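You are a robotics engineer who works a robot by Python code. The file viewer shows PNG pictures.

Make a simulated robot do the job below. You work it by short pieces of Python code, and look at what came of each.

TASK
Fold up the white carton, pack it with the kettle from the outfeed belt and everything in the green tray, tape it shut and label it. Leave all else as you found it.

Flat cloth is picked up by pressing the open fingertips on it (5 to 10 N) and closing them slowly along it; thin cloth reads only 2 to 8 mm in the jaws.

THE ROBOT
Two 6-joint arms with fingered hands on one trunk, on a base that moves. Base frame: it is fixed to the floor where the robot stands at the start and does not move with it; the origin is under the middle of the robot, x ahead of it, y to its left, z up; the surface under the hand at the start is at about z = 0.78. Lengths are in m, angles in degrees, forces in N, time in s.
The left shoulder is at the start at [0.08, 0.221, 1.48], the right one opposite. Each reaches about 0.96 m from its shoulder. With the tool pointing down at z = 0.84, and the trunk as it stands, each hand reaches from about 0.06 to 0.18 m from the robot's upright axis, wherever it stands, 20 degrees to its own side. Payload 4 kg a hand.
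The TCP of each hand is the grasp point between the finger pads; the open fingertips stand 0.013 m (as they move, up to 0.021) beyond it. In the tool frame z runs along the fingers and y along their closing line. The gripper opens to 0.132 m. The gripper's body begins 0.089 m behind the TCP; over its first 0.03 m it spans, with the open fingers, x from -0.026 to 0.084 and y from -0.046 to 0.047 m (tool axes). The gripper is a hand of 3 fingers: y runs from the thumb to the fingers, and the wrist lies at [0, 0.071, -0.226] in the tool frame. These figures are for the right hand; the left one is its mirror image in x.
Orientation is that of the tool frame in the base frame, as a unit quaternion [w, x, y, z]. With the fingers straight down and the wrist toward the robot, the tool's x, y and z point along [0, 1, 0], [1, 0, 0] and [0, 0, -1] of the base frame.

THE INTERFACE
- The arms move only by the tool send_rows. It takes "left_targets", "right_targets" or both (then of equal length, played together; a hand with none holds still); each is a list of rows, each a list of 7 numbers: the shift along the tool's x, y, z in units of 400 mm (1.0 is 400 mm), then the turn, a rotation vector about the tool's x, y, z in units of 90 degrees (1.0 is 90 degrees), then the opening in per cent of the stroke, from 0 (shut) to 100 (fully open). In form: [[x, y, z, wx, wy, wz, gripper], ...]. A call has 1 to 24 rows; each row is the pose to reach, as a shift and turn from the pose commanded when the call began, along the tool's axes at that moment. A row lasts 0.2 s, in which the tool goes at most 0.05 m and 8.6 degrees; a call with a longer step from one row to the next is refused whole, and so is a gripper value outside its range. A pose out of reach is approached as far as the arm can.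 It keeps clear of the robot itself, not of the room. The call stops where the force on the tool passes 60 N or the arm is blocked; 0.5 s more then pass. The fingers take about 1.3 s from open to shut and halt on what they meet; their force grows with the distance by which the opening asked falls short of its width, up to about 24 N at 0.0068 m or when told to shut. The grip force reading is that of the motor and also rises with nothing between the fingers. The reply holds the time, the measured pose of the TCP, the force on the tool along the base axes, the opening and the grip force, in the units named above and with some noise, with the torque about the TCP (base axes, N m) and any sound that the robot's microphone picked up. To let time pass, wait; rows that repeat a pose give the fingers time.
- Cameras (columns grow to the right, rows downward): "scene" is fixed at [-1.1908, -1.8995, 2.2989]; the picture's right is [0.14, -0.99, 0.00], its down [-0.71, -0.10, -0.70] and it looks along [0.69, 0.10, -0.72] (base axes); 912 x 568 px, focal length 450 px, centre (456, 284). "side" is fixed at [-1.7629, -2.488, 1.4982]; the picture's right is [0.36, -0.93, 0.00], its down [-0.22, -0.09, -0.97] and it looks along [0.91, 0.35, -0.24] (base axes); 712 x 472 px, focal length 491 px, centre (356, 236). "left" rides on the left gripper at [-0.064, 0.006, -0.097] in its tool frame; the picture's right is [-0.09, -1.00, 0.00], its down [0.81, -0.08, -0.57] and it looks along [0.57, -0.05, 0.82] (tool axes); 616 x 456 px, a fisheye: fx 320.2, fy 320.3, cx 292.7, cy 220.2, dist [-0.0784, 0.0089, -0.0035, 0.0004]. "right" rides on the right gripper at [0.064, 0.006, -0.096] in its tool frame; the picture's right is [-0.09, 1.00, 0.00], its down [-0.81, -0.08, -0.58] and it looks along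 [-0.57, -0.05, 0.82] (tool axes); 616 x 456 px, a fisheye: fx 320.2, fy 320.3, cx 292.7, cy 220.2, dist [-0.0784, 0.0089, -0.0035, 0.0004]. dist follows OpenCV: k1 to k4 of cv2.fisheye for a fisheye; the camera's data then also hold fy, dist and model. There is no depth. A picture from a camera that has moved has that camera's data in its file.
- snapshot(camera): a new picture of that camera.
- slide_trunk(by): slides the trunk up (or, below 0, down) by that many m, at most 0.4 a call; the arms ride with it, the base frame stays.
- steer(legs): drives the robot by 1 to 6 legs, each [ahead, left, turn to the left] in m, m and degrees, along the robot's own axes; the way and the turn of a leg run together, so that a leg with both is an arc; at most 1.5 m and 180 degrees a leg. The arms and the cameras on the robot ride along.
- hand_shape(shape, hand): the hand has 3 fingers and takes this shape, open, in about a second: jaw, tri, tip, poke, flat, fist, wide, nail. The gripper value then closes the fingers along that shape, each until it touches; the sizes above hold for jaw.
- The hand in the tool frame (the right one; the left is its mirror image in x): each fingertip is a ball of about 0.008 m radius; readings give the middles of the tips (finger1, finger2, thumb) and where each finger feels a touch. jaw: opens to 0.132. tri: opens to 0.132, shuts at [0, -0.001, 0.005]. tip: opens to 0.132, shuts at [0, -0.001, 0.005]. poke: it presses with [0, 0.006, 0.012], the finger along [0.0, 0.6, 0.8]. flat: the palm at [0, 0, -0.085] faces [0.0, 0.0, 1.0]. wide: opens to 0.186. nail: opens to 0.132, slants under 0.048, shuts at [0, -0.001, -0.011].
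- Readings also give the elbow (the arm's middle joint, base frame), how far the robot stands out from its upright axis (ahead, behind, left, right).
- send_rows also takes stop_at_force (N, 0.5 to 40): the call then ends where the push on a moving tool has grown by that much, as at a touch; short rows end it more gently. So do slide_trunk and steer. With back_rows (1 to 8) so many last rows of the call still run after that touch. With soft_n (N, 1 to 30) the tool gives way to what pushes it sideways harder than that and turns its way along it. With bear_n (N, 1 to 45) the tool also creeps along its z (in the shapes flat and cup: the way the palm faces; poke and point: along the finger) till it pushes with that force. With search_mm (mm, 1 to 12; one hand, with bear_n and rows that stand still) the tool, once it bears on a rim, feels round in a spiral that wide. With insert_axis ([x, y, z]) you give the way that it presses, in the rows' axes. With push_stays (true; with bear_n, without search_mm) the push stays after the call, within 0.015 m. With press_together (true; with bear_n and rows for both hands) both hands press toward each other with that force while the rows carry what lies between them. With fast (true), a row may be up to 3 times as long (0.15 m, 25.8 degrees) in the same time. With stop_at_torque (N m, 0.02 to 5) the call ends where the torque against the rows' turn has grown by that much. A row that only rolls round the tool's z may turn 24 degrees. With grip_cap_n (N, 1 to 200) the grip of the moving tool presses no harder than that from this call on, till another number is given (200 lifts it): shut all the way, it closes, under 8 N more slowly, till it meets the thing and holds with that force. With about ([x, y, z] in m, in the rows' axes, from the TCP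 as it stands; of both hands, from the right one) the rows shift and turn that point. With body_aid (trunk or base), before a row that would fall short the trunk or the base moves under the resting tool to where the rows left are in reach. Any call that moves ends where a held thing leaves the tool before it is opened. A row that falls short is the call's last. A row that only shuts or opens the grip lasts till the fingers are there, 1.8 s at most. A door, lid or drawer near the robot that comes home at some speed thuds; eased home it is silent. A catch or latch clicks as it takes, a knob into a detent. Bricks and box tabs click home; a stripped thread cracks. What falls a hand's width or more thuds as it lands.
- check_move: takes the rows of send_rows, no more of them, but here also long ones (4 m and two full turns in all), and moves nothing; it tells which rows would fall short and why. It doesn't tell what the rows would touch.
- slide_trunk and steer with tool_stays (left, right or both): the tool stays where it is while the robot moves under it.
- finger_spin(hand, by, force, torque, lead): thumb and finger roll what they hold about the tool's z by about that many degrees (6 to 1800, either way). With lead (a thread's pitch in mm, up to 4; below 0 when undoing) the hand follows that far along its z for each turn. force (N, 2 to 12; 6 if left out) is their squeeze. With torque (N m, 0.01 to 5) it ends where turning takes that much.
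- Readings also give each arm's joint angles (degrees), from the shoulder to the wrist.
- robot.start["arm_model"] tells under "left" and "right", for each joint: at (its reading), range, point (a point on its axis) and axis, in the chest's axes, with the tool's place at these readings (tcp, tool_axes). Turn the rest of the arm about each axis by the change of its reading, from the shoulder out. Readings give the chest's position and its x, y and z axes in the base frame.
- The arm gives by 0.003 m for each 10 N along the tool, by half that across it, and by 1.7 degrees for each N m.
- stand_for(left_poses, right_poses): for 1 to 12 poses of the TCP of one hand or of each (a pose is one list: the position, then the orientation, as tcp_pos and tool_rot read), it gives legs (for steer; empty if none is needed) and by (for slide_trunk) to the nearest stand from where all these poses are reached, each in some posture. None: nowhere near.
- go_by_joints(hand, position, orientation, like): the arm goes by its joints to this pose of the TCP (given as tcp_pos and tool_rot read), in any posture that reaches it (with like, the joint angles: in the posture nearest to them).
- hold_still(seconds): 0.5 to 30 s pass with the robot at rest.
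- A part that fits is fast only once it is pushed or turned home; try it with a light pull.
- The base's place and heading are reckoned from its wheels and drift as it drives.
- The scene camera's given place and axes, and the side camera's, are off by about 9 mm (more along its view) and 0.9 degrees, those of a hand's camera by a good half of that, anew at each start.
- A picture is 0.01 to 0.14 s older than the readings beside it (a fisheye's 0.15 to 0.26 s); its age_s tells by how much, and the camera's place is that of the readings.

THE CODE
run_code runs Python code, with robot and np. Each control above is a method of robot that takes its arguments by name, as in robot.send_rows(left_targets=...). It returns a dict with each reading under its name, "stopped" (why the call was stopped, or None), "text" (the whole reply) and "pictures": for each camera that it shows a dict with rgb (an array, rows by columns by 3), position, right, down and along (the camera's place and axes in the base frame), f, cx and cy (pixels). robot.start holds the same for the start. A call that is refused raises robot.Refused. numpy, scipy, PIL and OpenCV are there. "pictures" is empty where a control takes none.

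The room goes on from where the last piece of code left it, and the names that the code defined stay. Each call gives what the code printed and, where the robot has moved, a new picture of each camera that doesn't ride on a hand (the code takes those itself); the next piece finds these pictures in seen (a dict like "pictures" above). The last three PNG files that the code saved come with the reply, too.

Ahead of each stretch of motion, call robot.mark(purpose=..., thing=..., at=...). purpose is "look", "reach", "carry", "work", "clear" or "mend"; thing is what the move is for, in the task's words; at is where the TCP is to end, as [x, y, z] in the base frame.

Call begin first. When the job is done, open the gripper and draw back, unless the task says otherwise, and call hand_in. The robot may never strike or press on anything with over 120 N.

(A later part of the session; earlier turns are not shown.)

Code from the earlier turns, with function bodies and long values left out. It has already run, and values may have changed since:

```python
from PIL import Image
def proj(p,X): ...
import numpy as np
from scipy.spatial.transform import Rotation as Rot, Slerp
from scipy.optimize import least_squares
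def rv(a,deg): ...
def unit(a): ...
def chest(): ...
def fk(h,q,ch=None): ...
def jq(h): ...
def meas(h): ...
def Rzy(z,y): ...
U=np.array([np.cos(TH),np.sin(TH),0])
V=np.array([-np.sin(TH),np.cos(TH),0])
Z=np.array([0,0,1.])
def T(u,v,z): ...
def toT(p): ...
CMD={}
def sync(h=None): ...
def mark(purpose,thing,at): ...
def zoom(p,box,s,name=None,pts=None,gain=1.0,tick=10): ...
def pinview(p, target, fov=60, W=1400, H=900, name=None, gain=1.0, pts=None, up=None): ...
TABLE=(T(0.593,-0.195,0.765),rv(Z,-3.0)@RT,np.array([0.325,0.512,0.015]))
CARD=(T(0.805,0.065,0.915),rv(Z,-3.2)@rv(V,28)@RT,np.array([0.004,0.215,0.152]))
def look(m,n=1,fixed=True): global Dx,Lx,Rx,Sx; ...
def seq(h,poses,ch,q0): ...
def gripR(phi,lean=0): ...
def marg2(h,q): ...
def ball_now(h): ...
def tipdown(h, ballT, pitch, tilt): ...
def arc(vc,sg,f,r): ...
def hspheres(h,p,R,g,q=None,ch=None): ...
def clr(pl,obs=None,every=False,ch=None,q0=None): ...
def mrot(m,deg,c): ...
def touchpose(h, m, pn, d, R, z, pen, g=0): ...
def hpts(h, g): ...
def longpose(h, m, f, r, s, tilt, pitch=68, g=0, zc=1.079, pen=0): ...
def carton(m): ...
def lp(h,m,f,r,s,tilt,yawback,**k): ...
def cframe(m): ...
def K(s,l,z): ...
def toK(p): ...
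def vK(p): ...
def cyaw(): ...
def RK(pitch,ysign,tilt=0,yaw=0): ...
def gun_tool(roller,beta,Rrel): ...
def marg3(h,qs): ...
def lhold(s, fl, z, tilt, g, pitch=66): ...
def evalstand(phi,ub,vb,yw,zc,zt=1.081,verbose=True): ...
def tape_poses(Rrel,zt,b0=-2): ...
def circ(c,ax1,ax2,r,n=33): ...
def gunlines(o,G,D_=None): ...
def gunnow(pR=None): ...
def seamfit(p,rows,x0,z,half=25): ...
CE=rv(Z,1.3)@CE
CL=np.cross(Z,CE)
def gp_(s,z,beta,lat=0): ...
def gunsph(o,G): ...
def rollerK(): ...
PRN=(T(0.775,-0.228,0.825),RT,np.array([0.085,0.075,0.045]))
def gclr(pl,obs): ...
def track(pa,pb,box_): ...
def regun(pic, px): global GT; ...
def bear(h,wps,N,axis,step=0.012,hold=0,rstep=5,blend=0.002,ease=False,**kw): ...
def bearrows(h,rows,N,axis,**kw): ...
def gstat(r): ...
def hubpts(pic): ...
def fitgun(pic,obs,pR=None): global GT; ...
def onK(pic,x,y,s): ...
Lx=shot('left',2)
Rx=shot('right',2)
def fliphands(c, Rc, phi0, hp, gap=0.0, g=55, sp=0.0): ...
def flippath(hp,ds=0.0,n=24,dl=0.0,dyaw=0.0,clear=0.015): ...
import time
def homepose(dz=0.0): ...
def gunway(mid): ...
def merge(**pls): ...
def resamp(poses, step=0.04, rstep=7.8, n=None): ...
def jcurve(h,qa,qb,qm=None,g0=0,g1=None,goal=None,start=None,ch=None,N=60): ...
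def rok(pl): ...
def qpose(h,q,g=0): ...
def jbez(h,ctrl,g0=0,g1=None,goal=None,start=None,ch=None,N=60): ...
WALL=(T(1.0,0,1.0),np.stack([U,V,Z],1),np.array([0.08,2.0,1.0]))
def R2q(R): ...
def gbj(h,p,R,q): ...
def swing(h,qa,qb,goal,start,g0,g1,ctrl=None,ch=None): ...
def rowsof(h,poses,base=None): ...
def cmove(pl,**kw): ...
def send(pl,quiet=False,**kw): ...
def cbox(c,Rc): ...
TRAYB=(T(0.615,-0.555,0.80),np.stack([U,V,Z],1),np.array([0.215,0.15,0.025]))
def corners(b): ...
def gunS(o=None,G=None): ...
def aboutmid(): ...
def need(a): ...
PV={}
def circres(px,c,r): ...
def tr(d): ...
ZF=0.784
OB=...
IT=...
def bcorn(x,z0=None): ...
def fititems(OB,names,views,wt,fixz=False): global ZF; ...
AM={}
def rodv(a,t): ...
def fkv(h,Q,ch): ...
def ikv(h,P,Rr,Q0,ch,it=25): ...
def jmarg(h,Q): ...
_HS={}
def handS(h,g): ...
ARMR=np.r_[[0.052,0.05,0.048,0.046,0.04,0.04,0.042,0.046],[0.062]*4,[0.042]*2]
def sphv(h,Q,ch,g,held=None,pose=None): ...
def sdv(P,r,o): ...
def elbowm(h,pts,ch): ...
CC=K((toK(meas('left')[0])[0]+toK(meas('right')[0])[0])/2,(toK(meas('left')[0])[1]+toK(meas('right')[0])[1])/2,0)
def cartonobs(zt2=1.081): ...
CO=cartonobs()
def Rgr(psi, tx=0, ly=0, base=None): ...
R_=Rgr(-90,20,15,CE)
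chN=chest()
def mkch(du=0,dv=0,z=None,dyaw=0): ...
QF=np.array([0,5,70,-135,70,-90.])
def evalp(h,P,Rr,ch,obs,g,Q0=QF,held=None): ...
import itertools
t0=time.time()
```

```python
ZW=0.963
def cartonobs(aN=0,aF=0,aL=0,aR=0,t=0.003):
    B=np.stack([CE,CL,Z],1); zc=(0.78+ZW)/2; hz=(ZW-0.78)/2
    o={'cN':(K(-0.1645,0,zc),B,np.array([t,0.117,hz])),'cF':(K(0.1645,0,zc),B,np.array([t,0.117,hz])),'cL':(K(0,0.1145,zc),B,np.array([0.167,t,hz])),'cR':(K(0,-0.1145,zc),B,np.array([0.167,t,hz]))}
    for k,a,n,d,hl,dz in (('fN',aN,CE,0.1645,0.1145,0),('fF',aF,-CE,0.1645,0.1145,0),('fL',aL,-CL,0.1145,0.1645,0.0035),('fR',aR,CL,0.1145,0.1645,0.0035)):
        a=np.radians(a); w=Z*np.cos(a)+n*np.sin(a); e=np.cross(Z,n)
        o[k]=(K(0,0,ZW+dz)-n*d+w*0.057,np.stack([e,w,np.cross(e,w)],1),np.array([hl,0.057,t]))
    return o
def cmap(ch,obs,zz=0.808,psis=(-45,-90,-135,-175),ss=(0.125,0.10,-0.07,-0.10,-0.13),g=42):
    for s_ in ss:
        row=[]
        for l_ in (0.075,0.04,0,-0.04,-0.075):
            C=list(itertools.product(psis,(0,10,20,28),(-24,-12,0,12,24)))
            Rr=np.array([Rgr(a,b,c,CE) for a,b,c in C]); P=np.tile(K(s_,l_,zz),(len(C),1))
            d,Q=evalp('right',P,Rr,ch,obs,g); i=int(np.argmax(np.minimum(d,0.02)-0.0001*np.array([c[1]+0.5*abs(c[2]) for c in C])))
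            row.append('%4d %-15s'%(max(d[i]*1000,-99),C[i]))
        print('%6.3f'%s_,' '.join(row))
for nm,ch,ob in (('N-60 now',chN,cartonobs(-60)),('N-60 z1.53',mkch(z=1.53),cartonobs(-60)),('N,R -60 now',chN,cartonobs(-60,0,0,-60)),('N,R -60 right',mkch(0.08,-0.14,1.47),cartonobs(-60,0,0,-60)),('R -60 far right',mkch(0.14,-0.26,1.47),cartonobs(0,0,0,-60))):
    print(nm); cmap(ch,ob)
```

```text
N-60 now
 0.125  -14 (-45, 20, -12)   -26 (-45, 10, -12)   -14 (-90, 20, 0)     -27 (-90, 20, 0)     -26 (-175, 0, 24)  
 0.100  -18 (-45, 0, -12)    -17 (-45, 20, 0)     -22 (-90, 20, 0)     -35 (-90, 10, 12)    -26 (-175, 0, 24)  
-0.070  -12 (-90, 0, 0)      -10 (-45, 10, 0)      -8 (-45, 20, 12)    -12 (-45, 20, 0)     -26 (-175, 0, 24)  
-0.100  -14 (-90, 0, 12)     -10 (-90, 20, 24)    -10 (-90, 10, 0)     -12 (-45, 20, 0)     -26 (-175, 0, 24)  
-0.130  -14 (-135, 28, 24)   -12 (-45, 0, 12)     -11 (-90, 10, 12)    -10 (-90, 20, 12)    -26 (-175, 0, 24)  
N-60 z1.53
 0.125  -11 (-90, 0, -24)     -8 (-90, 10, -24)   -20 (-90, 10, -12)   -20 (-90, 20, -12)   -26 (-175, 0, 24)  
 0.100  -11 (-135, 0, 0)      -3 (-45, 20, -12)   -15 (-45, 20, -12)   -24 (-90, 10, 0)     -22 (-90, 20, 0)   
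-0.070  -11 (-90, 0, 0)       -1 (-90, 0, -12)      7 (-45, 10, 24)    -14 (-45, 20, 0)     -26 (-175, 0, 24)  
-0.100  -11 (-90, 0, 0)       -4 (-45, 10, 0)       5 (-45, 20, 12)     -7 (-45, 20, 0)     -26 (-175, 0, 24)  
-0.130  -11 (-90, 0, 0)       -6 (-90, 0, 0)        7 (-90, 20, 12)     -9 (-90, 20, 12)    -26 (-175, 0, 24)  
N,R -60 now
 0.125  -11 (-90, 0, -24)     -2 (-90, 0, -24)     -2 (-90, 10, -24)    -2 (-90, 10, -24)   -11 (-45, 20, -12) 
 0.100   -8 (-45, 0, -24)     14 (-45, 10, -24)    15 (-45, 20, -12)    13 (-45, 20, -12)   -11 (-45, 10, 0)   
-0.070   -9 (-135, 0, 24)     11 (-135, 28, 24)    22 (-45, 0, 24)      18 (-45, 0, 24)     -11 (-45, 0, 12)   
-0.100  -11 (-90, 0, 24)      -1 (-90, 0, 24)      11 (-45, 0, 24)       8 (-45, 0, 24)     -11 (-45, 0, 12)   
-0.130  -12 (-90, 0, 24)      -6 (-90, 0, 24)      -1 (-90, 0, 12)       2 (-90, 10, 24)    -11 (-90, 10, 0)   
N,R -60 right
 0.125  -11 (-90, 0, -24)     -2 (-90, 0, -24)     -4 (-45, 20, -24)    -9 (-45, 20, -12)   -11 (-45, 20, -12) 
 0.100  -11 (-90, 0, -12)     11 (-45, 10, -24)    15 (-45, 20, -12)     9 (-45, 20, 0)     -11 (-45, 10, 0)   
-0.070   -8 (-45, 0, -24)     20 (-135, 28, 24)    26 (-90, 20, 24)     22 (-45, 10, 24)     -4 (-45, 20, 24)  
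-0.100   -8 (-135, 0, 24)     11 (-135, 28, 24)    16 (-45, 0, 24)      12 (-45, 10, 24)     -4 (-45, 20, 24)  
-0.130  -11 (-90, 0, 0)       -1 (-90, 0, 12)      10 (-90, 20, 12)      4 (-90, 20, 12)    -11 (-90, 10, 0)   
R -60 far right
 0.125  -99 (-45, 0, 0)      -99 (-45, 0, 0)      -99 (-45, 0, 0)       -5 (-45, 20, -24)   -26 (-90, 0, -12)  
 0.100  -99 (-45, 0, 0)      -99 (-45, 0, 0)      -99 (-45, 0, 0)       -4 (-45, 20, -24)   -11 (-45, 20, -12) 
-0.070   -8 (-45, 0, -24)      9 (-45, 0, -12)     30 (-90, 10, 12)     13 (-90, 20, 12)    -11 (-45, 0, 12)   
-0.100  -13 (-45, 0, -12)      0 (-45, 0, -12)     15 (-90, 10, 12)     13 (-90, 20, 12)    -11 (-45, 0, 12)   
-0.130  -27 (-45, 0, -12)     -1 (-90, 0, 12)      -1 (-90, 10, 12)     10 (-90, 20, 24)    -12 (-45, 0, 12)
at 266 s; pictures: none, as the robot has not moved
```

```python
print(np.c_[handS('right',42)[0],handS('right',42)[1]].round(3)[[0,1,2,3,4,5,6,21,22,23,24,25,26,27,28,29]])
def ibox(x,z0=0.786):
    a=np.radians(x[2]); e=U*np.cos(a)+V*np.sin(a); return (T(x[0],x[1],z0+x[5]/2),np.stack([e,np.cross(Z,e),Z],1),np.array(x[3:6])/2)
def picks(n,ch,others,leans=(-30,-20,-10,0,10,20,30),txs=(-10,0,10)):
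    x=IT[n]; out=[]
    for k in range(4):
        psi=(x[2]+90*k+180)%360-180; w=x[3] if k%2==0 else x[4]
        if not(-200<psi<-5 or psi>160) or w>0.115: continue
        if psi>160: psi-=360
        C=list(itertools.product(txs,leans)); Rr=np.array([Rgr(psi,a,b) for a,b in C])
        zc=0.786+(max(x[5]*0.5,0.014) if x[5]<0.06 else x[5]-0.02)
        P=np.tile(T(x[0],x[1],zc),(len(C),1)); g=min(100,(w+0.024)/0.132*100)
        d,Q=evalp('right',P,Rr,ch,dict({m:ibox(IT[m]) for m in others if m!=n},gun=gunS(),prn=PRN),g)
        for c,dd,q in zip(C,d,Q):
            if dd>0.004: out.append((round(psi),round(w,3),c,round(dd,3),q))
    return out
for nm,ch in (('now',chN),('z1.53',mkch(z=1.53)),('f5 r8 1.53',mkch(0.05,-0.08,1.53)),('f10 r12 1.53',mkch(0.10,-0.12,1.53)),('f10 r12 1.585',mkch(0.10,-0.12,1.585)),('f14 r16 1.585',mkch(0.14,-0.16,1.585))):
    print('==',nm)
    for n in IT:
        pk=picks(n,ch,[m for m in IT if m!='lid']); by={}
        for x in pk: by.setdefault(x[0],[]).append(x[2])
        print('  ',n,{k:min(v,key=lambda c:abs(c[0])*2+abs(c[1])) for k,v in by.items()},end=';')
    print(); cmap(ch,cartonobs(),0.835,ss=(-0.08,-0.11,-0.13))
```

```text
[[ 0.    -0.036  0.004  0.008]
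 [ 0.    -0.04  -0.005  0.009]
 [ 0.    -0.043 -0.014  0.009]
 [ 0.    -0.052 -0.025  0.01 ]
 [ 0.    -0.061 -0.037  0.012]
 [ 0.    -0.045 -0.066  0.012]
 [ 0.    -0.028 -0.095  0.013]
 [ 0.    -0.018 -0.115  0.029]
 [ 0.     0.    -0.115  0.029]
 [ 0.     0.018 -0.115  0.029]
 [ 0.066  0.006 -0.103  0.021]
 [ 0.04   0.006 -0.115  0.012]
 [ 0.     0.011 -0.153  0.038]
 [ 0.     0.032 -0.179  0.041]
 [ 0.     0.053 -0.205  0.045]
 [ 0.     0.071 -0.226  0.048]]
== now
   yellow {};   orange {-131: (0, -10)};   blue {-197: (0, 10), -107: (0, 0)};   red {-111: (0, 0)};   purple {-185: (0, 0), -95: (0, 0)};   lid {-191: (0, 10), -101: (0, -10)};   black {-174: (-10, -10)};
-0.080  -27 (-135, 0, 24)    -28 (-45, 0, -12)    -31 (-90, 0, -12)    -31 (-90, 10, -12)   -26 (-175, 0, 24)  
-0.110  -28 (-135, 10, 24)   -30 (-90, 0, 12)     -30 (-45, 0, 0)      -30 (-90, 20, 12)    -26 (-175, 0, 24)  
-0.130  -31 (-45, 10, 0)     -28 (-45, 20, -24)   -19 (-90, 0, -24)    -19 (-90, 0, -24)    -19 (-90, 0, -24)  
== z1.53
   yellow {};   orange {-131: (10, -30)};   blue {-197: (0, 10), -107: (0, -10)};   red {-111: (0, -10)};   purple {-185: (0, 0), -95: (0, 0)};   lid {-191: (0, 10), -101: (0, -20)};   black {};
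-0.080  -14 (-135, 28, 24)   -10 (-90, 20, 24)     -2 (-45, 0, 24)     -19 (-45, 10, 24)    -26 (-175, 0, 24)  
-0.110  -24 (-45, 0, 12)     -17 (-45, 0, 24)     -21 (-45, 0, 24)     -27 (-90, 20, 12)    -26 (-175, 0, 24)  
-0.130  -27 (-45, 0, 12)     -19 (-90, 0, -24)    -19 (-90, 0, -24)    -19 (-90, 0, -24)    -14 (-45, 28, -24) 
== f5 r8 1.53
   yellow {};   orange {-131: (0, 0)};   blue {-197: (0, 10), -107: (0, 0)};   red {-111: (0, 0)};   purple {-185: (0, 20), -95: (0, 0)};   lid {-191: (0, 10), -101: (0, 0)};   black {-174: (0, -10)};
-0.080  -14 (-135, 28, 24)    -9 (-45, 0, 12)       2 (-45, 10, 24)    -14 (-45, 20, 24)    -28 (-45, 0, -24)  
-0.110  -14 (-135, 28, 24)   -10 (-90, 20, 24)    -10 (-45, 10, 24)    -25 (-45, 20, 24)    -28 (-45, 0, -24)  
-0.130  -22 (-45, 0, 12)     -17 (-45, 0, 24)     -19 (-45, 10, 24)    -27 (-90, 20, 12)    -19 (-45, 20, -24) 
== f10 r12 1.53
   yellow {-150: (0, -10)};   orange {-131: (0, 0)};   blue {-197: (0, 10), -107: (0, 0)};   red {-111: (0, 0)};   purple {-185: (0, 30), -95: (0, 10)};   lid {-191: (0, 20), -101: (0, 0)};   black {-174: (0, 0), -84: (10, -20)};
-0.080  -14 (-135, 28, 24)   -12 (-45, 0, 12)       0 (-90, 28, 24)    -16 (-45, 20, 24)    -28 (-45, 0, -24)  
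-0.110  -14 (-135, 28, 24)   -10 (-90, 20, 24)     -7 (-45, 10, 24)    -24 (-45, 20, 24)    -28 (-45, 0, -24)  
-0.130  -22 (-45, 0, 12)     -10 (-90, 20, 24)    -12 (-45, 20, 24)    -28 (-45, 10, 24)    -28 (-135, 0, 24)  
== f10 r12 1.585
   yellow {};   orange {-131: (0, 0)};   blue {-197: (0, 10), -107: (0, 0)};   red {-111: (0, 0)};   purple {-185: (0, 20), -95: (0, 0)};   lid {-191: (0, 10), -101: (0, 0)};   black {-174: (0, -10)};
-0.080  -11 (-90, 0, 0)        0 (-45, 0, 0)       15 (-45, 10, 12)      1 (-45, 20, 12)    -18 (-45, 20, 12)  
-0.110  -11 (-90, 0, 12)      -5 (-45, 0, 0)        5 (-90, 20, 12)     -4 (-45, 20, 12)     -5 (-45, 20, 24)  
-0.130  -11 (-90, 0, 12)      -7 (-90, 10, 12)      4 (-90, 20, 24)     -2 (-90, 28, 24)    -12 (-45, 20, 24)  
== f14 r16 1.585
   yellow {-150: (0, -10)};   orange {-131: (0, 0)};   blue {-197: (0, 10), -107: (0, 0)};   red {-111: (0, 0)};   purple {-185: (-10, -10), -95: (0, 10)};   lid {-191: (0, 20), -101: (0, 0)};   black {-174: (0, 0), -84: (10, -20)};
-0.080  -11 (-90, 0, 0)       -7 (-90, 10, 0)       6 (-45, 20, 0)       7 (-45, 20, 12)    -15 (-45, 20, 12)  
-0.110  -11 (-90, 0, 0)       -3 (-45, 0, 0)       11 (-90, 20, 12)     -4 (-45, 20, 12)    -18 (-45, 20, 12)  
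-0.130  -11 (-90, 0, 12)      -7 (-90, 10, 12)      6 (-90, 20, 12)    -17 (-45, 10, 12)    -12 (-45, 20, 24)
at 266 s; pictures: none, as the robot has not moved
```

```python
KET=dict(c=T(0.333,0.540,0.598),yaw=15.5)
def ketS(c,yaw,tilt=None):
    e=rv(Z,yaw)@U; n=np.cross(Z,e); S=[]
    for z,r_,rr in ((0.012,0.064,0.012),(0.04,0.055,0.019),(0.075,0.052,0.019),(0.100,0.05,0.018),(0.120,0.04,0.010)):
        S+=[np.r_[e*r_*np.cos(t)+n*r_*np.sin(t)+Z*z,rr] for t in np.linspace(0,2*np.pi,13)[:-1]]
    S+=[np.r_[e*a+Z*z,rr] for a,z,rr in ((0.078,0.085,0.012),(0.096,0.10,0.010),(0.112,0.114,0.009),(0.126,0.125,0.008))]
    S+=[np.r_[-e*a+Z*z,0.009] for a,z in ((0.08,0.09),(0.098,0.088),(0.115,0.08),(0.118,0.055),(0.115,0.032),(0.098,0.026),(0.08,0.026))]
    S=np.array(S); return c+S[:,:3],S[:,3]
def intool(S,p,R): return ((S[0]-p)@R,S[1])
KPL=(K(0.038,-0.015,0.787),cyaw()+38)
CO=cartonobs()
RAIL=(T(0.4,0.395,0.58),np.stack([U,V,Z],1),np.array([1.0,0.02,0.05]))
QL=np.array([20,10,70,-140,70,-90.])
print(jq('left'),jq('right'))
rows=[]
for dl_ in (-15,0,15,30):
  for ly in (-25,-15,0,15):
    psi=KET['yaw']+90+dl_; Rg=Rgr(psi,0,ly); pg=KET['c']+Z*0.087
    Y=rv(Z,KPL[1]-KET['yaw']); Rp_=Y@Rg; pp=KPL[0]+Z*0.087
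    out=[]
    for z in (1.35,1.41,1.47):
        ch=mkch(z=z); Q,err=ikv('left',np.array([pg,pg+Z*0.12]),np.array([Rg,Rg]),QL*[1,1,1,1,1,-1]*0+np.array([50,10,70,-150,80,-140.]),ch); out.append(int(jmarg('left',Q).min()) if err.max()<0.002 else -99)
    o2=[]
    for z in (1.53,1.585):
        ch=mkch(z=z); P=np.array([pp+Z*d for d in (0,0.1,0.2,0.315)]); d,Q=evalp('left',P,np.array([Rp_]*4),ch,CO,100,Q0=QL); o2.append((d.round(3).tolist(),np.round(Q[0]).tolist(),np.round(Q[-1]).tolist()))
    print(dl_,ly,'wrist dir',vK(-Rp_[:,2]).round(2),'pick',out,'place',o2[0][0],o2[1])
```

```text
[  22.8   12.7   53.6 -140.1  106.9   81.6] [  15.    17.    46.8 -138.8  104.    81.6]
-15 -25 wrist dir [0.39 0.17 0.91] pick [-99, -99, -99] place [-0.035, 0.01, 0.018, 0.072] ([-0.035, 0.01, 0.018, 0.099], [-13.0, 23.0, 42.0, -129.0, 65.0, -65.0], [-13.0, 20.0, 101.0, -134.0, 103.0, -23.0])
-15 -15 wrist dir [0.24 0.1  0.97] pick [-18, -99, -99] place [-0.022, 0.019, 0.019, 0.066] ([-0.022, 0.019, 0.019, 0.099], [-16.0, 15.0, 57.0, -135.0, 60.0, -62.0], [-16.0, 17.0, 108.0, -141.0, 102.0, -26.0])
-15 0 wrist dir [0. 0. 1.] pick [-16, -99, -99] place [-0.016, 0.019, 0.019, 0.064] ([-0.0, 0.019, 0.019, 0.099], [-21.0, 7.0, 69.0, -145.0, 50.0, -59.0], [-21.0, 13.0, 117.0, -154.0, 97.0, -32.0])
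-15 15 wrist dir [-0.24 -0.1   0.97] pick [-12, -4, -99] place [-1.0, -1.0, -1.0, -1.0] ([0.007, -1.0, -1.0, -1.0], [-28.0, 2.0, 74.0, -159.0, 37.0, -54.0], [-28.0, 7.0, 123.0, -167.0, 89.0, -37.0])
0 -25 wrist dir [0.33 0.26 0.91] pick [-99, -99, -99] place [-0.042, 0.025, 0.028, 0.068] ([-0.043, 0.025, 0.028, 0.102], [-12.0, 16.0, 53.0, -130.0, 57.0, -52.0], [-12.0, 16.0, 107.0, -140.0, 97.0, -12.0])
0 -15 wrist dir [0.2  0.16 0.97] pick [-13, -99, -99] place [-0.027, 0.027, 0.028, 0.065] ([-0.026, 0.028, 0.028, 0.102], [-16.0, 11.0, 63.0, -139.0, 51.0, -47.0], [-16.0, 14.0, 113.0, -149.0, 96.0, -15.0])
0 0 wrist dir [0. 0. 1.] pick [-10, -2, -99] place [-0.017, -1.0, -1.0, -1.0] ([0.008, -1.0, -1.0, -1.0], [-23.0, 5.0, 71.0, -156.0, 42.0, -38.0], [-23.0, 11.0, 119.0, -164.0, 92.0, -19.0])
0 15 wrist dir [-0.2  -0.16  0.97] pick [-5, 2, -99] place [-1.0, -1.0, -1.0, -1.0] ([-1.0, -1.0, -1.0, -1.0], [-32.0, 2.0, 73.0, -180.0, 34.0, -23.0], [-31.0, 8.0, 122.0, -180.0, 87.0, -23.0])
15 -25 wrist dir [0.25 0.34 0.91] pick [-99, -99, -99] place [-0.044, 0.019, 0.041, 0.07] ([-0.041, 0.019, 0.041, 0.107], [-13.0, 10.0, 61.0, -133.0, 47.0, -37.0], [-13.0, 12.0, 113.0, -148.0, 90.0, -1.0])
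15 -15 wrist dir [0.16 0.21 0.97] pick [-8, -99, -99] place [-0.026, 0.027, 0.042, 0.067] ([-0.025, 0.03, 0.042, 0.107], [-18.0, 7.0, 68.0, -147.0, 43.0, -29.0], [-18.0, 11.0, 117.0, -158.0, 91.0, -3.0])
15 0 wrist dir [0. 0. 1.] pick [-3, 4, -99] place [-1.0, -1.0, -1.0, -1.0] ([-1.0, -1.0, -1.0, -1.0], [-26.0, 5.0, 72.0, -172.0, 37.0, -13.0], [-26.0, 11.0, 119.0, -175.0, 90.0, -6.0])
15 15 wrist dir [-0.16 -0.21  0.97] pick [3, 10, -99] place [-1.0, -1.0, -1.0, -1.0] ([-1.0, -1.0, -1.0, -1.0], [-35.0, 4.0, 71.0, -200.0, 36.0, 8.0], [-35.0, 9.0, 119.0, -192.0, 88.0, -9.0])
30 -25 wrist dir [0.16 0.39 0.91] pick [-99, -99, -99] place [-0.041, 0.007, 0.044, 0.068] ([-0.039, 0.007, 0.044, 0.108], [-15.0, 5.0, 68.0, -143.0, 37.0, -18.0], [-15.0, 8.0, 118.0, -158.0, 85.0, 12.0])
30 -15 wrist dir [0.1  0.24 0.97] pick [-1, -99, -99] place [-1.0, -1.0, -1.0, -1.0] ([-1.0, -1.0, -1.0, -1.0], [-20.0, 4.0, 71.0, -162.0, 36.0, -4.0], [-20.0, 9.0, 120.0, -169.0, 88.0, 10.0])
30 0 wrist dir [0. 0. 1.] pick [4, 12, -99] place [-1.0, -1.0, -1.0, -1.0] ([-1.0, -1.0, -1.0, -1.0], [-29.0, 5.0, 72.0, -190.0, 38.0, 16.0], [-29.0, 11.0, 119.0, -186.0, 90.0, 8.0])
30 15 wrist dir [-0.1  -0.24  0.97] pick [13, 20, 2] place [-1.0, -1.0, -1.0, -1.0] ([-1.0, -1.0, -1.0, -1.0], [-37.0, 7.0, 67.0, -214.0, 44.0, 31.0], [-37.0, 12.0, 116.0, -203.0, 91.0, 4.0])
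at 266 s; pictures: none, as the robot has not moved
```

```python
for dl_ in (-15,-5,5,15):
  for ly in (0,8,15,22):
    psi=KET['yaw']+90+dl_; Rg=Rgr(psi,0,ly); pg=KET['c']+Z*0.087
    Y=rv(Z,KPL[1]-KET['yaw']); Rp_=Y@Rg; pp=KPL[0]+Z*0.087
    out=[]
    for z in (1.41,1.44,1.47):
        ch=mkch(z=z); Q,err=ikv('left',np.array([pg,pg+Z*0.13]),np.array([Rg,Rg]),np.array([50,10,70,30,-80,30.]),ch); out.append(int(jmarg('left',Q).min()) if err.max()<0.002 else -99)
    ch=mkch(z=1.585); P=np.array([pp+Z*d for d in (0,0.1,0.2,0.315)]); d,Q=evalp('left',P,np.array([Rp_]*4),ch,CO,100,Q0=np.array([-20,10,70,20,-45,130.]))
    print(dl_,ly,'pick',out,'place',d.round(3).tolist(),np.round(Q[0]).tolist(),np.round(Q[-1]).tolist())
```

```text
-15 0 pick [-99, -99, -99] place [-0.0, 0.019, 0.019, 0.099] [-21.0, 7.0, 69.0, 35.0, -50.0, 121.0] [-21.0, 13.0, 117.0, 26.0, -97.0, 148.0]
-15 8 pick [-7, -99, -99] place [0.009, 0.019, 0.019, 0.099] [-25.0, 4.0, 73.0, 28.0, -43.0, 123.0] [-25.0, 10.0, 120.0, 19.0, -93.0, 145.0]
-15 15 pick [-5, -99, -99] place [0.007, 0.019, 0.019, 0.099] [-28.0, 2.0, 74.0, 21.0, -37.0, 126.0] [-28.0, 7.0, 123.0, 13.0, -89.0, 143.0]
-15 22 pick [-4, -99, -99] place [-0.004, 0.02, 0.02, 0.1] [-31.0, -0.0, 75.0, 12.0, -31.0, 132.0] [-31.0, 4.0, 124.0, 6.0, -84.0, 141.0]
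-5 0 pick [-99, -99, -99] place [0.005, 0.025, 0.025, 0.101] [-23.0, 6.0, 71.0, 28.0, -44.0, 134.0] [-23.0, 12.0, 118.0, 19.0, -94.0, 156.0]
-5 8 pick [-3, -99, -99] place [0.01, 0.025, 0.025, 0.101] [-27.0, 3.0, 73.0, 18.0, -39.0, 139.0] [-27.0, 9.0, 121.0, 11.0, -91.0, 154.0]
-5 15 pick [-1, -99, -99] place [0.007, 0.026, 0.026, 0.101] [-30.0, 2.0, 74.0, 8.0, -34.0, 146.0] [-30.0, 7.0, 122.0, 4.0, -87.0, 153.0]
-5 22 pick [0, -99, -99] place [-0.004, 0.023, 0.026, 0.101] [-34.0, 1.0, 74.0, -6.0, -30.0, 156.0] [-34.0, 5.0, 123.0, -3.0, -84.0, 151.0]
5 0 pick [-1, -99, -99] place [0.012, 0.033, 0.033, 0.104] [-24.0, 5.0, 72.0, 20.0, -40.0, 150.0] [-24.0, 11.0, 119.0, 12.0, -92.0, 165.0]
5 8 pick [1, -99, -99] place [0.012, 0.034, 0.034, 0.104] [-29.0, 4.0, 73.0, 6.0, -36.0, 158.0] [-29.0, 9.0, 120.0, 4.0, -89.0, 163.0]
5 15 pick [3, 1, -99] place [0.008, 0.031, 0.034, 0.104] [-33.0, 3.0, 73.0, -7.0, -34.0, 168.0] [-33.0, 8.0, 121.0, -4.0, -87.0, 162.0]
5 22 pick [6, 5, -99] place [-1.0, -1.0, 0.034, 0.104] [-37.0, 3.0, 71.0, -22.0, -33.0, 179.0] [-36.0, 7.0, 121.0, -12.0, -85.0, 161.0]
15 0 pick [3, -99, -99] place [0.012, -1.0, -1.0, -1.0] [-26.0, 5.0, 72.0, 8.0, -37.0, 167.0] [-26.0, 10.0, 119.0, 5.0, -90.0, 174.0]
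15 8 pick [6, 1, -99] place [-1.0, -1.0, -1.0, -1.0] [-31.0, 4.0, 72.0, -7.0, -36.0, 178.0] [-31.0, 10.0, 120.0, -4.0, -89.0, 172.0]
15 15 pick [9, 8, -99] place [-1.0, -1.0, -1.0, -1.0] [-35.0, 4.0, 71.0, -20.0, -36.0, 188.0] [-35.0, 9.0, 120.0, -12.0, -88.0, 171.0]
15 22 pick [12, 12, -99] place [-1.0, -1.0, -1.0, -1.0] [-38.0, 5.0, 68.0, -34.0, -38.0, 197.0] [-38.0, 9.0, 119.0, -20.0, -87.0, 170.0]
at 266 s; pictures: none, as the robot has not moved
```

```python
for dl_,ly in ((3,12),(5,14)):
    psi=KET['yaw']+90+dl_; Rg=Rgr(psi,0,ly); pg=KET['c']+Z*0.087
    for z in (1.38,1.41,1.43):
        ch=mkch(z=z); Q,err=ikv('left',np.array([pg+Z*d for d in (0,0.03,0.06,0.1)]),np.array([Rg]*4),np.array([50,10,70,30,-80,30.]),ch); print(dl_,ly,z,Q.round().tolist(),err.max().round(4))
```

```text
3 12 1.38 [[55.0, 18.0, 56.0, 34.0, -98.0, 36.0], [55.0, 16.0, 64.0, 35.0, -103.0, 40.0], [55.0, 15.0, 71.0, 36.0, -108.0, 43.0], [55.0, 14.0, 79.0, 37.0, -113.0, 48.0]] 0.0
3 12 1.41 [[55.0, 21.0, 46.0, 34.0, -92.0, 32.0], [55.0, 18.0, 56.0, 34.0, -98.0, 36.0], [55.0, 16.0, 64.0, 35.0, -103.0, 40.0], [55.0, 14.0, 73.0, 36.0, -109.0, 45.0]] 0.0
3 12 1.43 [[55.0, 25.0, 36.0, 34.0, -87.0, 29.0], [55.0, 20.0, 50.0, 34.0, -94.0, 34.0], [55.0, 17.0, 59.0, 34.0, -100.0, 38.0], [55.0, 15.0, 69.0, 35.0, -106.0, 42.0]] 0.0
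5 14 1.38 [[56.0, 16.0, 58.0, 36.0, -97.0, 37.0], [56.0, 15.0, 66.0, 36.0, -102.0, 40.0], [56.0, 13.0, 73.0, 37.0, -106.0, 44.0], [56.0, 13.0, 81.0, 39.0, -112.0, 48.0]] 0.0
5 14 1.41 [[56.0, 19.0, 48.0, 36.0, -91.0, 32.0], [56.0, 16.0, 58.0, 36.0, -97.0, 37.0], [56.0, 15.0, 66.0, 36.0, -102.0, 40.0], [56.0, 13.0, 75.0, 38.0, -108.0, 45.0]] 0.0
5 14 1.43 [[56.0, 22.0, 39.0, 36.0, -87.0, 29.0], [56.0, 18.0, 52.0, 36.0, -93.0, 34.0], [56.0, 16.0, 61.0, 36.0, -98.0, 38.0], [56.0, 14.0, 71.0, 37.0, -105.0, 43.0]] 0.0
at 266 s; pictures: none, as the robot has not moved
```

```python
from scipy.interpolate import BSpline
def plan(h,A,Bp,ch,obs,g0,g1=None,held=None,mg=0.03,nc=4,N=30,init=None,gs=(0,1),jm=5,extra=None,verbose=True,wq=1.0,mgs=None,ramp=0.25):
    # A,Bp: (p,R,q)
    g1=g0 if g1 is None else g1; qa,qb=np.array(A[2],float),np.array(Bp[2],float); n=nc+2; kn=np.r_[[0]*3,np.linspace(0,1,n-2),[1]*3]
    def basis(t): return BSpline.design_matrix(t,kn,3).toarray()
    t=np.linspace(0,1,N); Bm=basis(t); gre=np.array([kn[i+1:i+4].mean() for i in range(n)])
    gf=lambda t:g0+(g1-g0)*np.clip((t-gs[0])/(gs[1]-gs[0]),0,1); G=gf(t)
    way=[qa]+[np.array(x,float) for x in (init or [])]+[qb]; C0=np.array([np.interp(gre,np.linspace(0,1,len(way)),[w[j] for w in way]) for j in range(6)]).T
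    pe,Re,_,_=fkv(h,np.array([qa,qb]),ch); dp=np.array([A[0]-pe[0],Bp[0]-pe[1]]); dR=np.array([Rot.from_matrix(A[1]@Re[0].T).as_rotvec(),Rot.from_matrix(Bp[1]@Re[1].T).as_rotvec()])
    def poses(Q,t):
        p,R,_,_=fkv(h,Q,ch); W=np.c_[1-t,t]; return p+W@dp,Rot.from_rotvec(W@dR).as_matrix()@R
    Q=Bm@C0; S,r,_=sphv(h,Q,ch,G,held,poses(Q,t)); M={}
    for k,o in obs.items():
        d=sdv(S,r,o); m=(mgs or {}).get(k,mg); M[k]=np.minimum(m,np.minimum(d[0]+(t*ramp)[:,None],d[-1]+((1-t)*ramp)[:,None]))
    jm_=np.minimum(jm,np.minimum(jmarg(h,qa),jmarg(h,qb)))
    def res(x):
        Q=Bm@np.vstack([qa,x.reshape(nc,6),qb]); ps=poses(Q,t); S,r,(p,R,pts)=sphv(h,Q,ch,G,held,ps); out=[]
        for k,o in obs.items():
            v=np.maximum(M[k]-sdv(S,r,o),0); out.append(np.sqrt((v**2).sum(1)+1e-12)*60)
        out.append(np.maximum(jm_-jmarg(h,Q),0).ravel()*0.15); out.append(np.maximum(0.004-elbowm(h,pts,ch),0)*60)
        out.append(np.diff(p,axis=0).ravel()*3.0); out.append(np.diff(p,2,axis=0).ravel()*12); out.append(np.diff(R,axis=0).ravel()*0.45); out.append(np.diff(Q,axis=0).ravel()*0.006*wq); out.append(np.diff(Q,2,axis=0).ravel()*0.03)
        if extra: out.append(extra(t,p,R))
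        return np.concatenate(out)
    s=least_squares(res,C0[1:-1].ravel(),x_scale=10,max_nfev=40,diff_step=None,ftol=1e-4)
    td=np.linspace(0,1,121); Q=basis(td)@np.vstack([qa,s.x.reshape(nc,6),qb]); ps=poses(Q,td); Gd=gf(td); S,r,(p,R,pts)=sphv(h,Q,ch,Gd,held,ps)
    dense=[(p[i],R[i],Gd[i]) for i in range(len(td))]; inner=slice(12,-12)
    cl={k:round(float(sdv(S,r,o)[inner].min()),3) for k,o in obs.items()}; plan.cl=cl; plan.Q=Q; plan.cost=s.cost; plan.all=min(float(sdv(S,r,o).min()) for o in obs.values())
    if verbose: print(' plan',h,'rows',len(resamp(dense,0.045,8.2)),'len',np.linalg.norm(np.diff(p,axis=0),axis=1).sum().round(2),'jm',jmarg(h,Q).min(0).round(),'elb',elbowm(h,pts,ch).min().round(3),{k:v for k,v in cl.items() if v<0.05},'cost',round(s.cost,2))
    return dense
def here(h):
    return (CMD[h][0],CMD[h][1],ikv(h,CMD[h][0][None],CMD[h][1][None],jq(h),chest())[0][0])
def at(h,p,R,q0,ch=None):
    Q,e=ikv(h,np.array(p)[None],R[None],q0,ch or chest())
    if e[0]>0.002 or jmarg(h,Q).min()<0: print('  !! ik',h,e.round(4),Q.round())
    return (np.array(p),R,Q[0])
BELT=(T(0.3,0.6,0.5),np.stack([U,V,Z],1),np.array([1.0,0.23,0.125]))
FIX=dict(table=TABLE,card=CARD,prn=PRN,wall=WALL)
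sync('left'); sync('right'); ch=chest()
rel={h:[(CMD[h][0]-CMD[h][1][:,2]*d-Z*z,CMD[h][1],55) for d,z in ((0.003,0.0015),(0.010,0.0))] for h in ('left','right')}
DL,LY=4,13
RKg=Rgr(KET['yaw']+90+DL,0,LY); PKg=KET['c']+Z*0.087
A=at('left',*rel['left'][-1][:2],jq('left')); Bq=at('left',PKg+Z*0.125,RKg,[55,16,62,35,-102,40.]); print(Bq[2].round())
t0=time.time()
dL=plan('left',A,Bq,ch,dict(CO,**FIX,belt=BELT,ket=ketS(KET['c'],KET['yaw'])),55,100,mg=0.04,gs=(0.4,1))
print(np.round(plan.Q[::12]),[toT(x[0]).round(2).tolist() for x in dL[::12]])
A=at('right',*rel['right'][-1][:2],jq('right')); Bq=at('right',T(0.50,-0.42,0.985),Rgr(-112,0,-10),[30,0,90,-140,80,-90.]); print(Bq[2].round())
ITO={n:ibox(IT[n]) for n in IT}
dR=plan('right',A,Bq,ch,dict(CO,**FIX,gun=gunS(),lid=ITO['lid'],tray=TRAYB),55,55,mg=0.04)
print(np.round(plan.Q[::12]),[toT(x[0]).round(2).tolist() for x in dR[::12]],time.time()-t0)
```

```text
[  55.   15.   66.   36. -103.   41.]
 plan left rows 30 len 0.52 jm [52. 53. 18. 23.  8. 85.] elb 0.017 {'cL': 0.04, 'table': 0.04, 'ket': 0.04} cost 0.26
[[  24.   14.   51. -141.  107.   80.]
 [  32.    4.   66. -128.   95.   86.]
 [  36.   -4.   72. -113.   76.   86.]
 [  37.  -11.   73.  -96.   54.   82.]
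 [  34.  -13.   72.  -78.   33.   76.]
 [  30.  -12.   72.  -57.   13.   69.]
 [  27.   -9.   73.  -36.   -8.   62.]
 [  28.   -4.   74.  -16.  -30.   55.]
 [  33.    2.   76.    2.  -54.   50.]
 [  42.    8.   75.   19.  -79.   45.]
 [  55.   15.   66.   36. -103.   41.]] [[0.44, 0.18, 0.88], [0.47, 0.22, 0.9], [0.48, 0.26, 0.91], [0.48, 0.32, 0.91], [0.46, 0.39, 0.9], [0.44, 0.45, 0.89], [0.42, 0.51, 0.86], [0.41, 0.55, 0.83], [0.4, 0.57, 0.81], [0.38, 0.56, 0.8], [0.33, 0.54, 0.81]]
[  45.   -2.  117. -136.  110.  -89.]
 plan right rows 23 len 0.37 jm [62. 64. 11.  6.  5. 83.] elb 0.065 {'gun': 0.048} cost 0.15
[[  16.   19.   44. -140.  104.   80.]
 [  18.   22.   59. -153.  109.   65.]
 [  20.   23.   69. -158.  110.   49.]
 [  22.   22.   75. -158.  108.   33.]
 [  24.   20.   81. -156.  106.   17.]
 [  26.   17.   88. -154.  106.    0.]
 [  28.   14.   95. -151.  106.  -16.]
 [  31.   11.  102. -147.  107.  -34.]
 [  35.    7.  108. -143.  107.  -51.]
 [  40.    3.  113. -140.  108.  -70.]
 [  45.   -2.  117. -136.  110.  -89.]] [[0.5, -0.1, 0.88], [0.55, -0.16, 0.93], [0.56, -0.21, 0.96], [0.56, -0.24, 0.97], [0.55, -0.27, 0.98], [0.55, -0.29, 0.98], [0.54, -0.32, 0.98], [0.53, -0.35, 0.98], [0.52, -0.38, 0.98], [0.51, -0.4, 0.98], [0.5, -0.42, 0.98]] 10.471544981002808
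at 266 s; pictures: none, as the robot has not moved
```

```python
A=at('right',*rel['right'][-1][:2],jq('right')); Bq=at('right',T(0.55,-0.47,1.0),Rgr(-125,0,-12),[30,0,90,-140,80,-90.]); print(Bq[2].round())
dR=plan('right',A,Bq,ch,dict(CO,**FIX,gun=gunS(),lid=ITO['lid'],tray=TRAYB),55,55,mg=0.04)
def both(step=0.045,rstep=8.2,**d):
    n=max(len(resamp(v,step,rstep)) for v in d.values()); return {h:resamp(v,n=n,step=step,rstep=rstep) for h,v in d.items()}
def run(pl,split=None,**kw):
    n=len(next(iter(pl.values()))); k=int(np.ceil(n/24)); cuts=split or [round(n*i/k) for i in range(1,k)]; cuts=[0]+list(cuts)+[n]
    for a,b in zip(cuts[:-1],cuts[1:]):
        r=send({h:pl[h][a:b] for h in pl},quiet=b<n,**kw)
        if r.get('heard'): print('heard',r['heard'])
        if r['bad']: break
    return r
def pre_ok(pl):
    n=len(next(iter(pl.values()))); ix=sorted(set(np.linspace(0,n-1,min(n,24)).round().astype(int))); t=cmove({h:[pl[h][i] for i in ix] for h in pl}); 
    if 'every row' not in t: print('CHECK:',t)
    return 'every row' in t
pl=both(left=dL,right=dR); pl={h:rel[h]+pl[h] for h in pl}; print(len(pl['left']))
if pre_ok(pl):
    mark('reach','kettle on the outfeed belt',PKg)
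    r=run(pl,split=[24])
    look(None,3); LketA=Lx; RtrayA=Rx
```

```text
[  46.    6.  111. -139.  101.  -81.]
 plan right rows 22 len 0.42 jm [61. 72. 11.  5.  5. 91.] elb 0.099 {'gun': 0.049} cost 0.14
32
t 273.9 stopped: None
  left T [0.332  0.5368 0.8123] F(T) [ 0.7 -0.4 -0.7] tq [ 0.01 -0.02  0.  ] w 0.1321 gf 0.0 q [  55.   14.   68.   36. -104.   41.] err [-1.  -3.2  2.3] 0.4
  right T [ 0.5506 -0.4695  0.9996] F(T) [ 0.8  0.1 -0.7] tq [-0.01  0.02 -0.01] w 0.0723 gf 0.0 q [  46.    6.  111. -138.  102.  -81.] err [ 0.6  0.5 -0.4] 0.7
   | left joints allow a turn about the tool's z of: [220.0, -120.0]
   | right joints allow a turn about the tool's z of: [60.0, -20.0]
at 274 s; pictures: scene, side, hands.png, a.png
```

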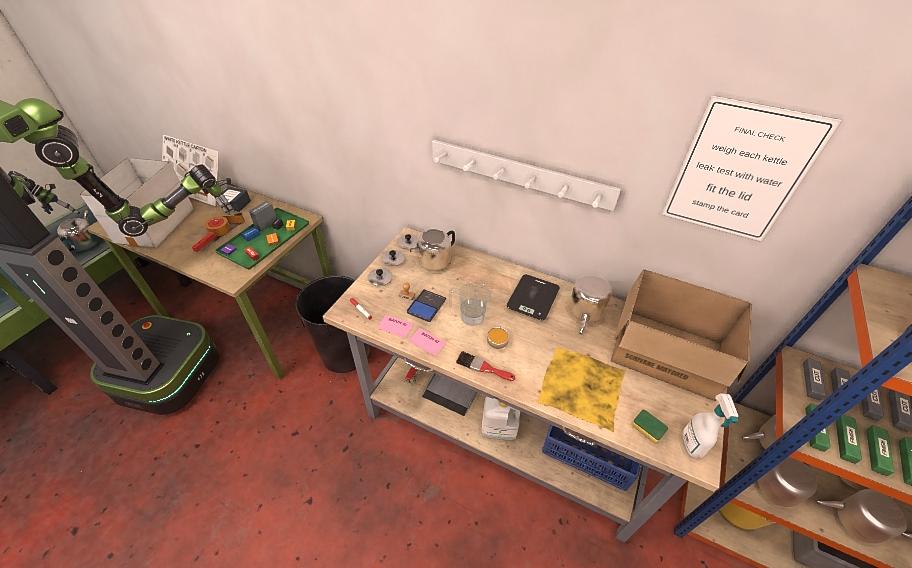

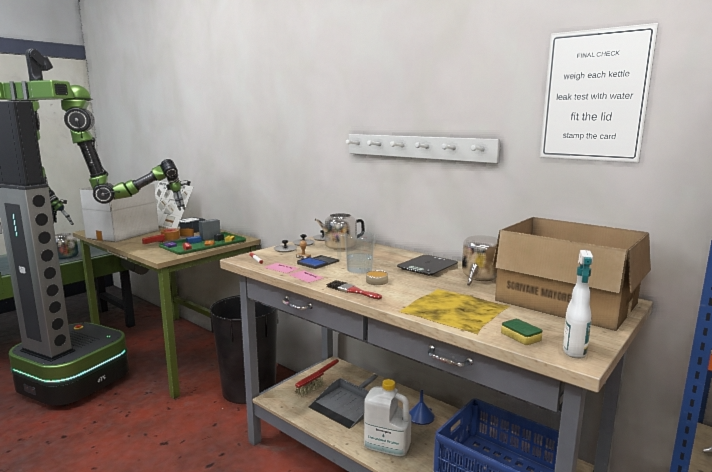

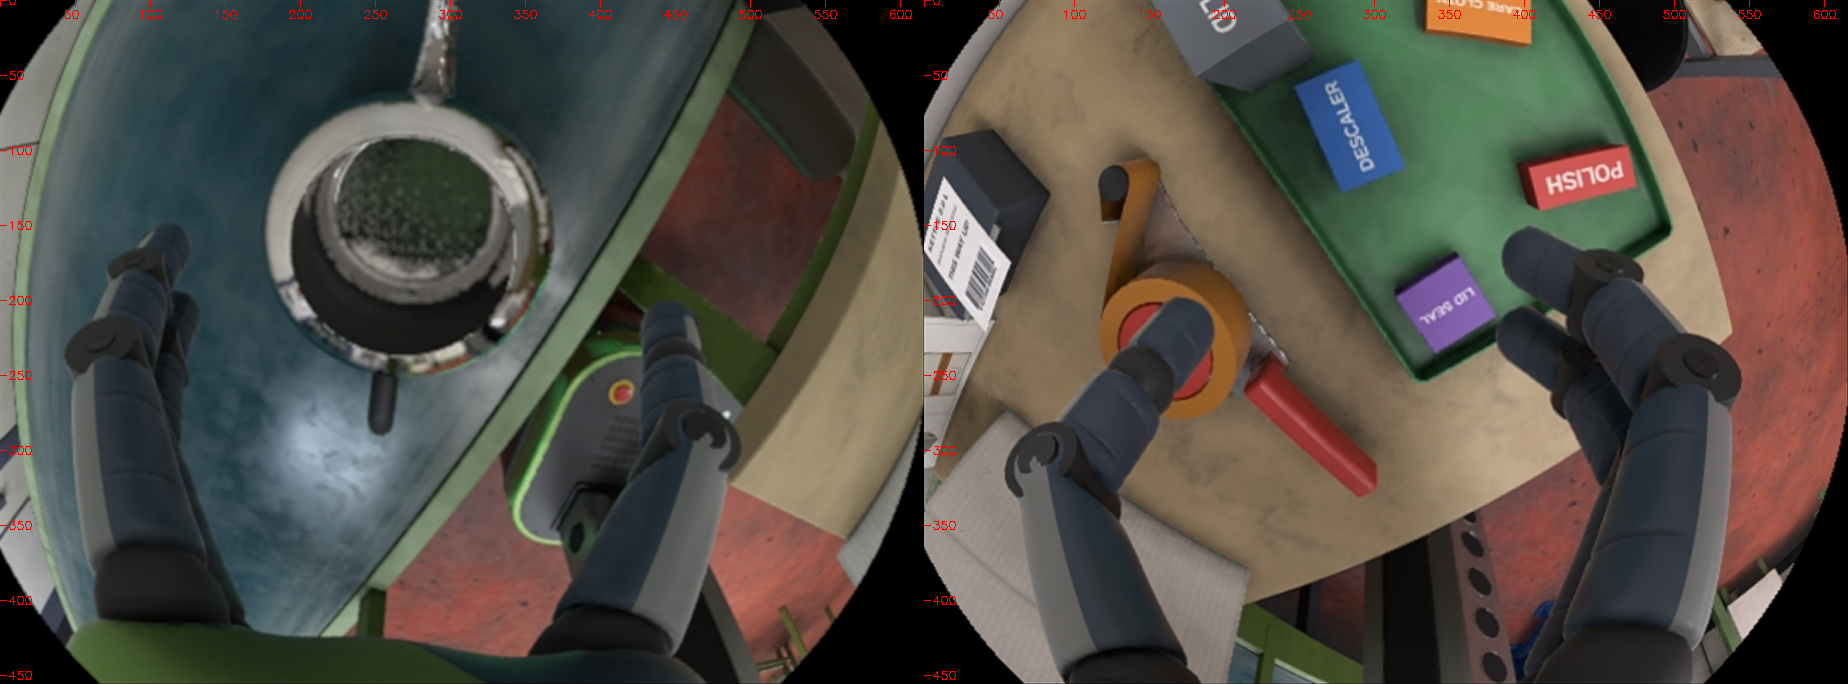

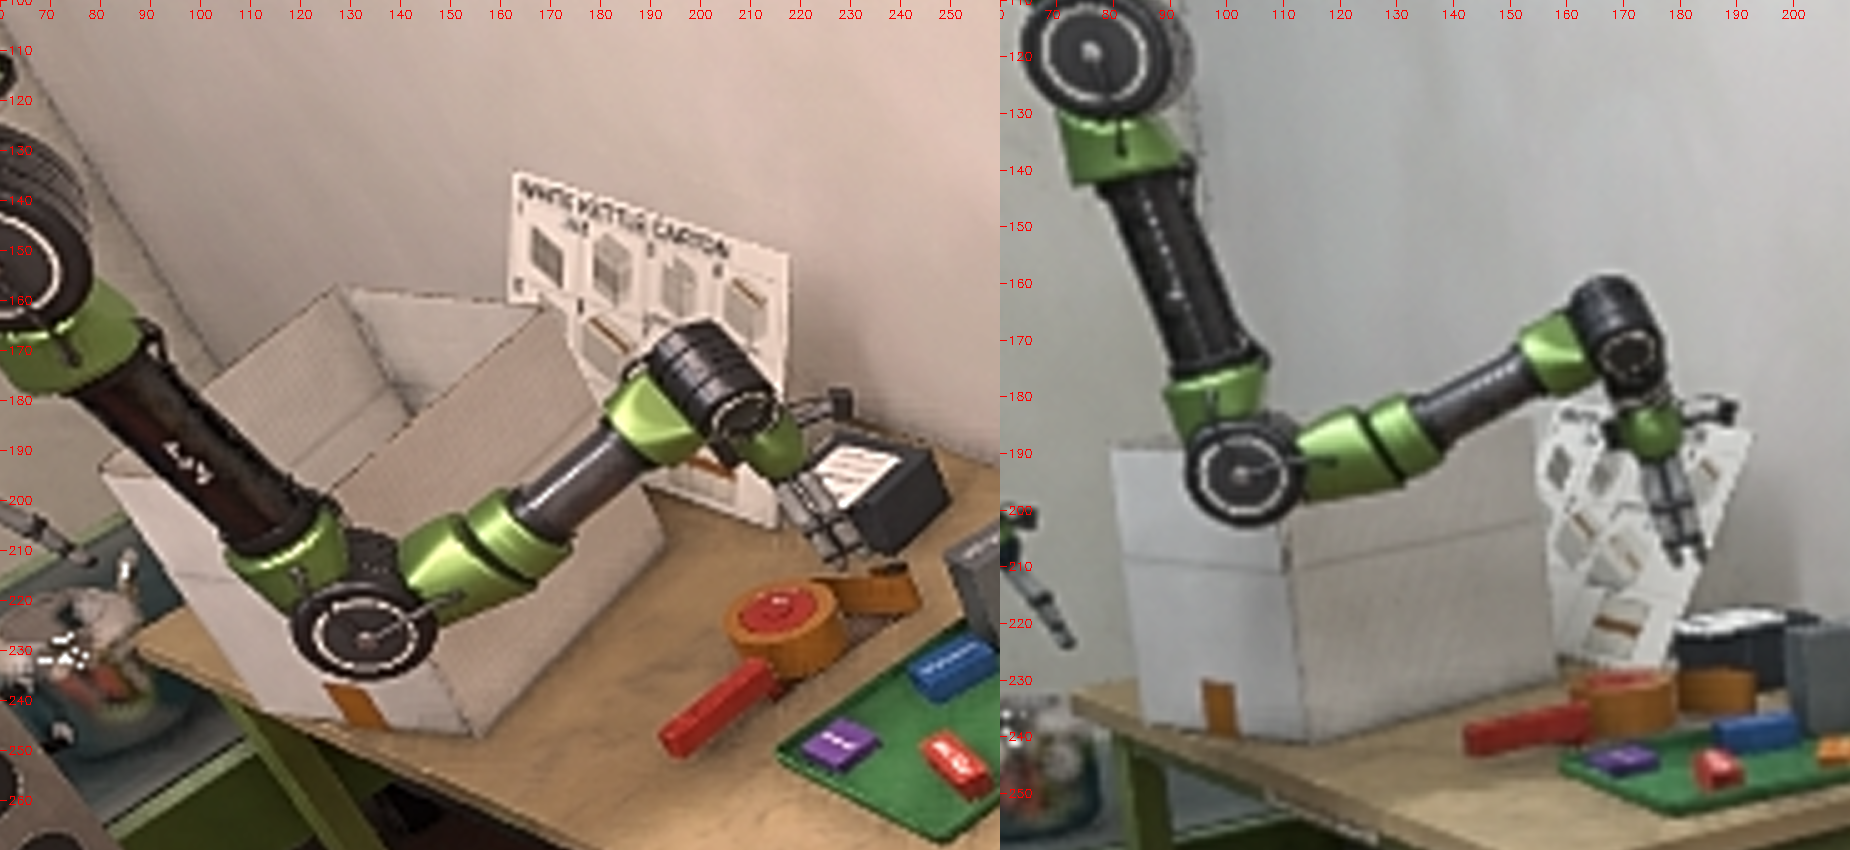

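```python
PV['LketA']=pinview(LketA,KET['c']+Z*0.1,fov=75,W=1000,H=1000,up=U,gain=1.3)
def ketlines(c,yaw,prof=((0,0.076),(0.10,0.068),(0.13,0.048))):
    e=rv(Z,yaw)@U
    return [circ(c+Z*z,U,V,r_) for z,r_ in prof]+[np.array([c+e*a+Z*z for a,z in ((0.07,0.085),(0.126,0.125))]),np.array([c-e*a+Z*z for a,z in ((0.07,0.09),(0.118,0.088),(0.118,0.026),(0.075,0.026))])]
Image.fromarray(np.hstack([zoom(PV['LketA'],(0,0,1000,1000),0.95,tick=50),zoom(PV['LketA'],(0,0,1000,1000),0.95,tick=50,pts=ketlines(KET['c'],KET['yaw']))])).save('a.png')
print(toT(np.array(LketA['position'])))
```

```text
[0.3727 0.5509 0.9283]
at 274 s; pictures: a.png
```

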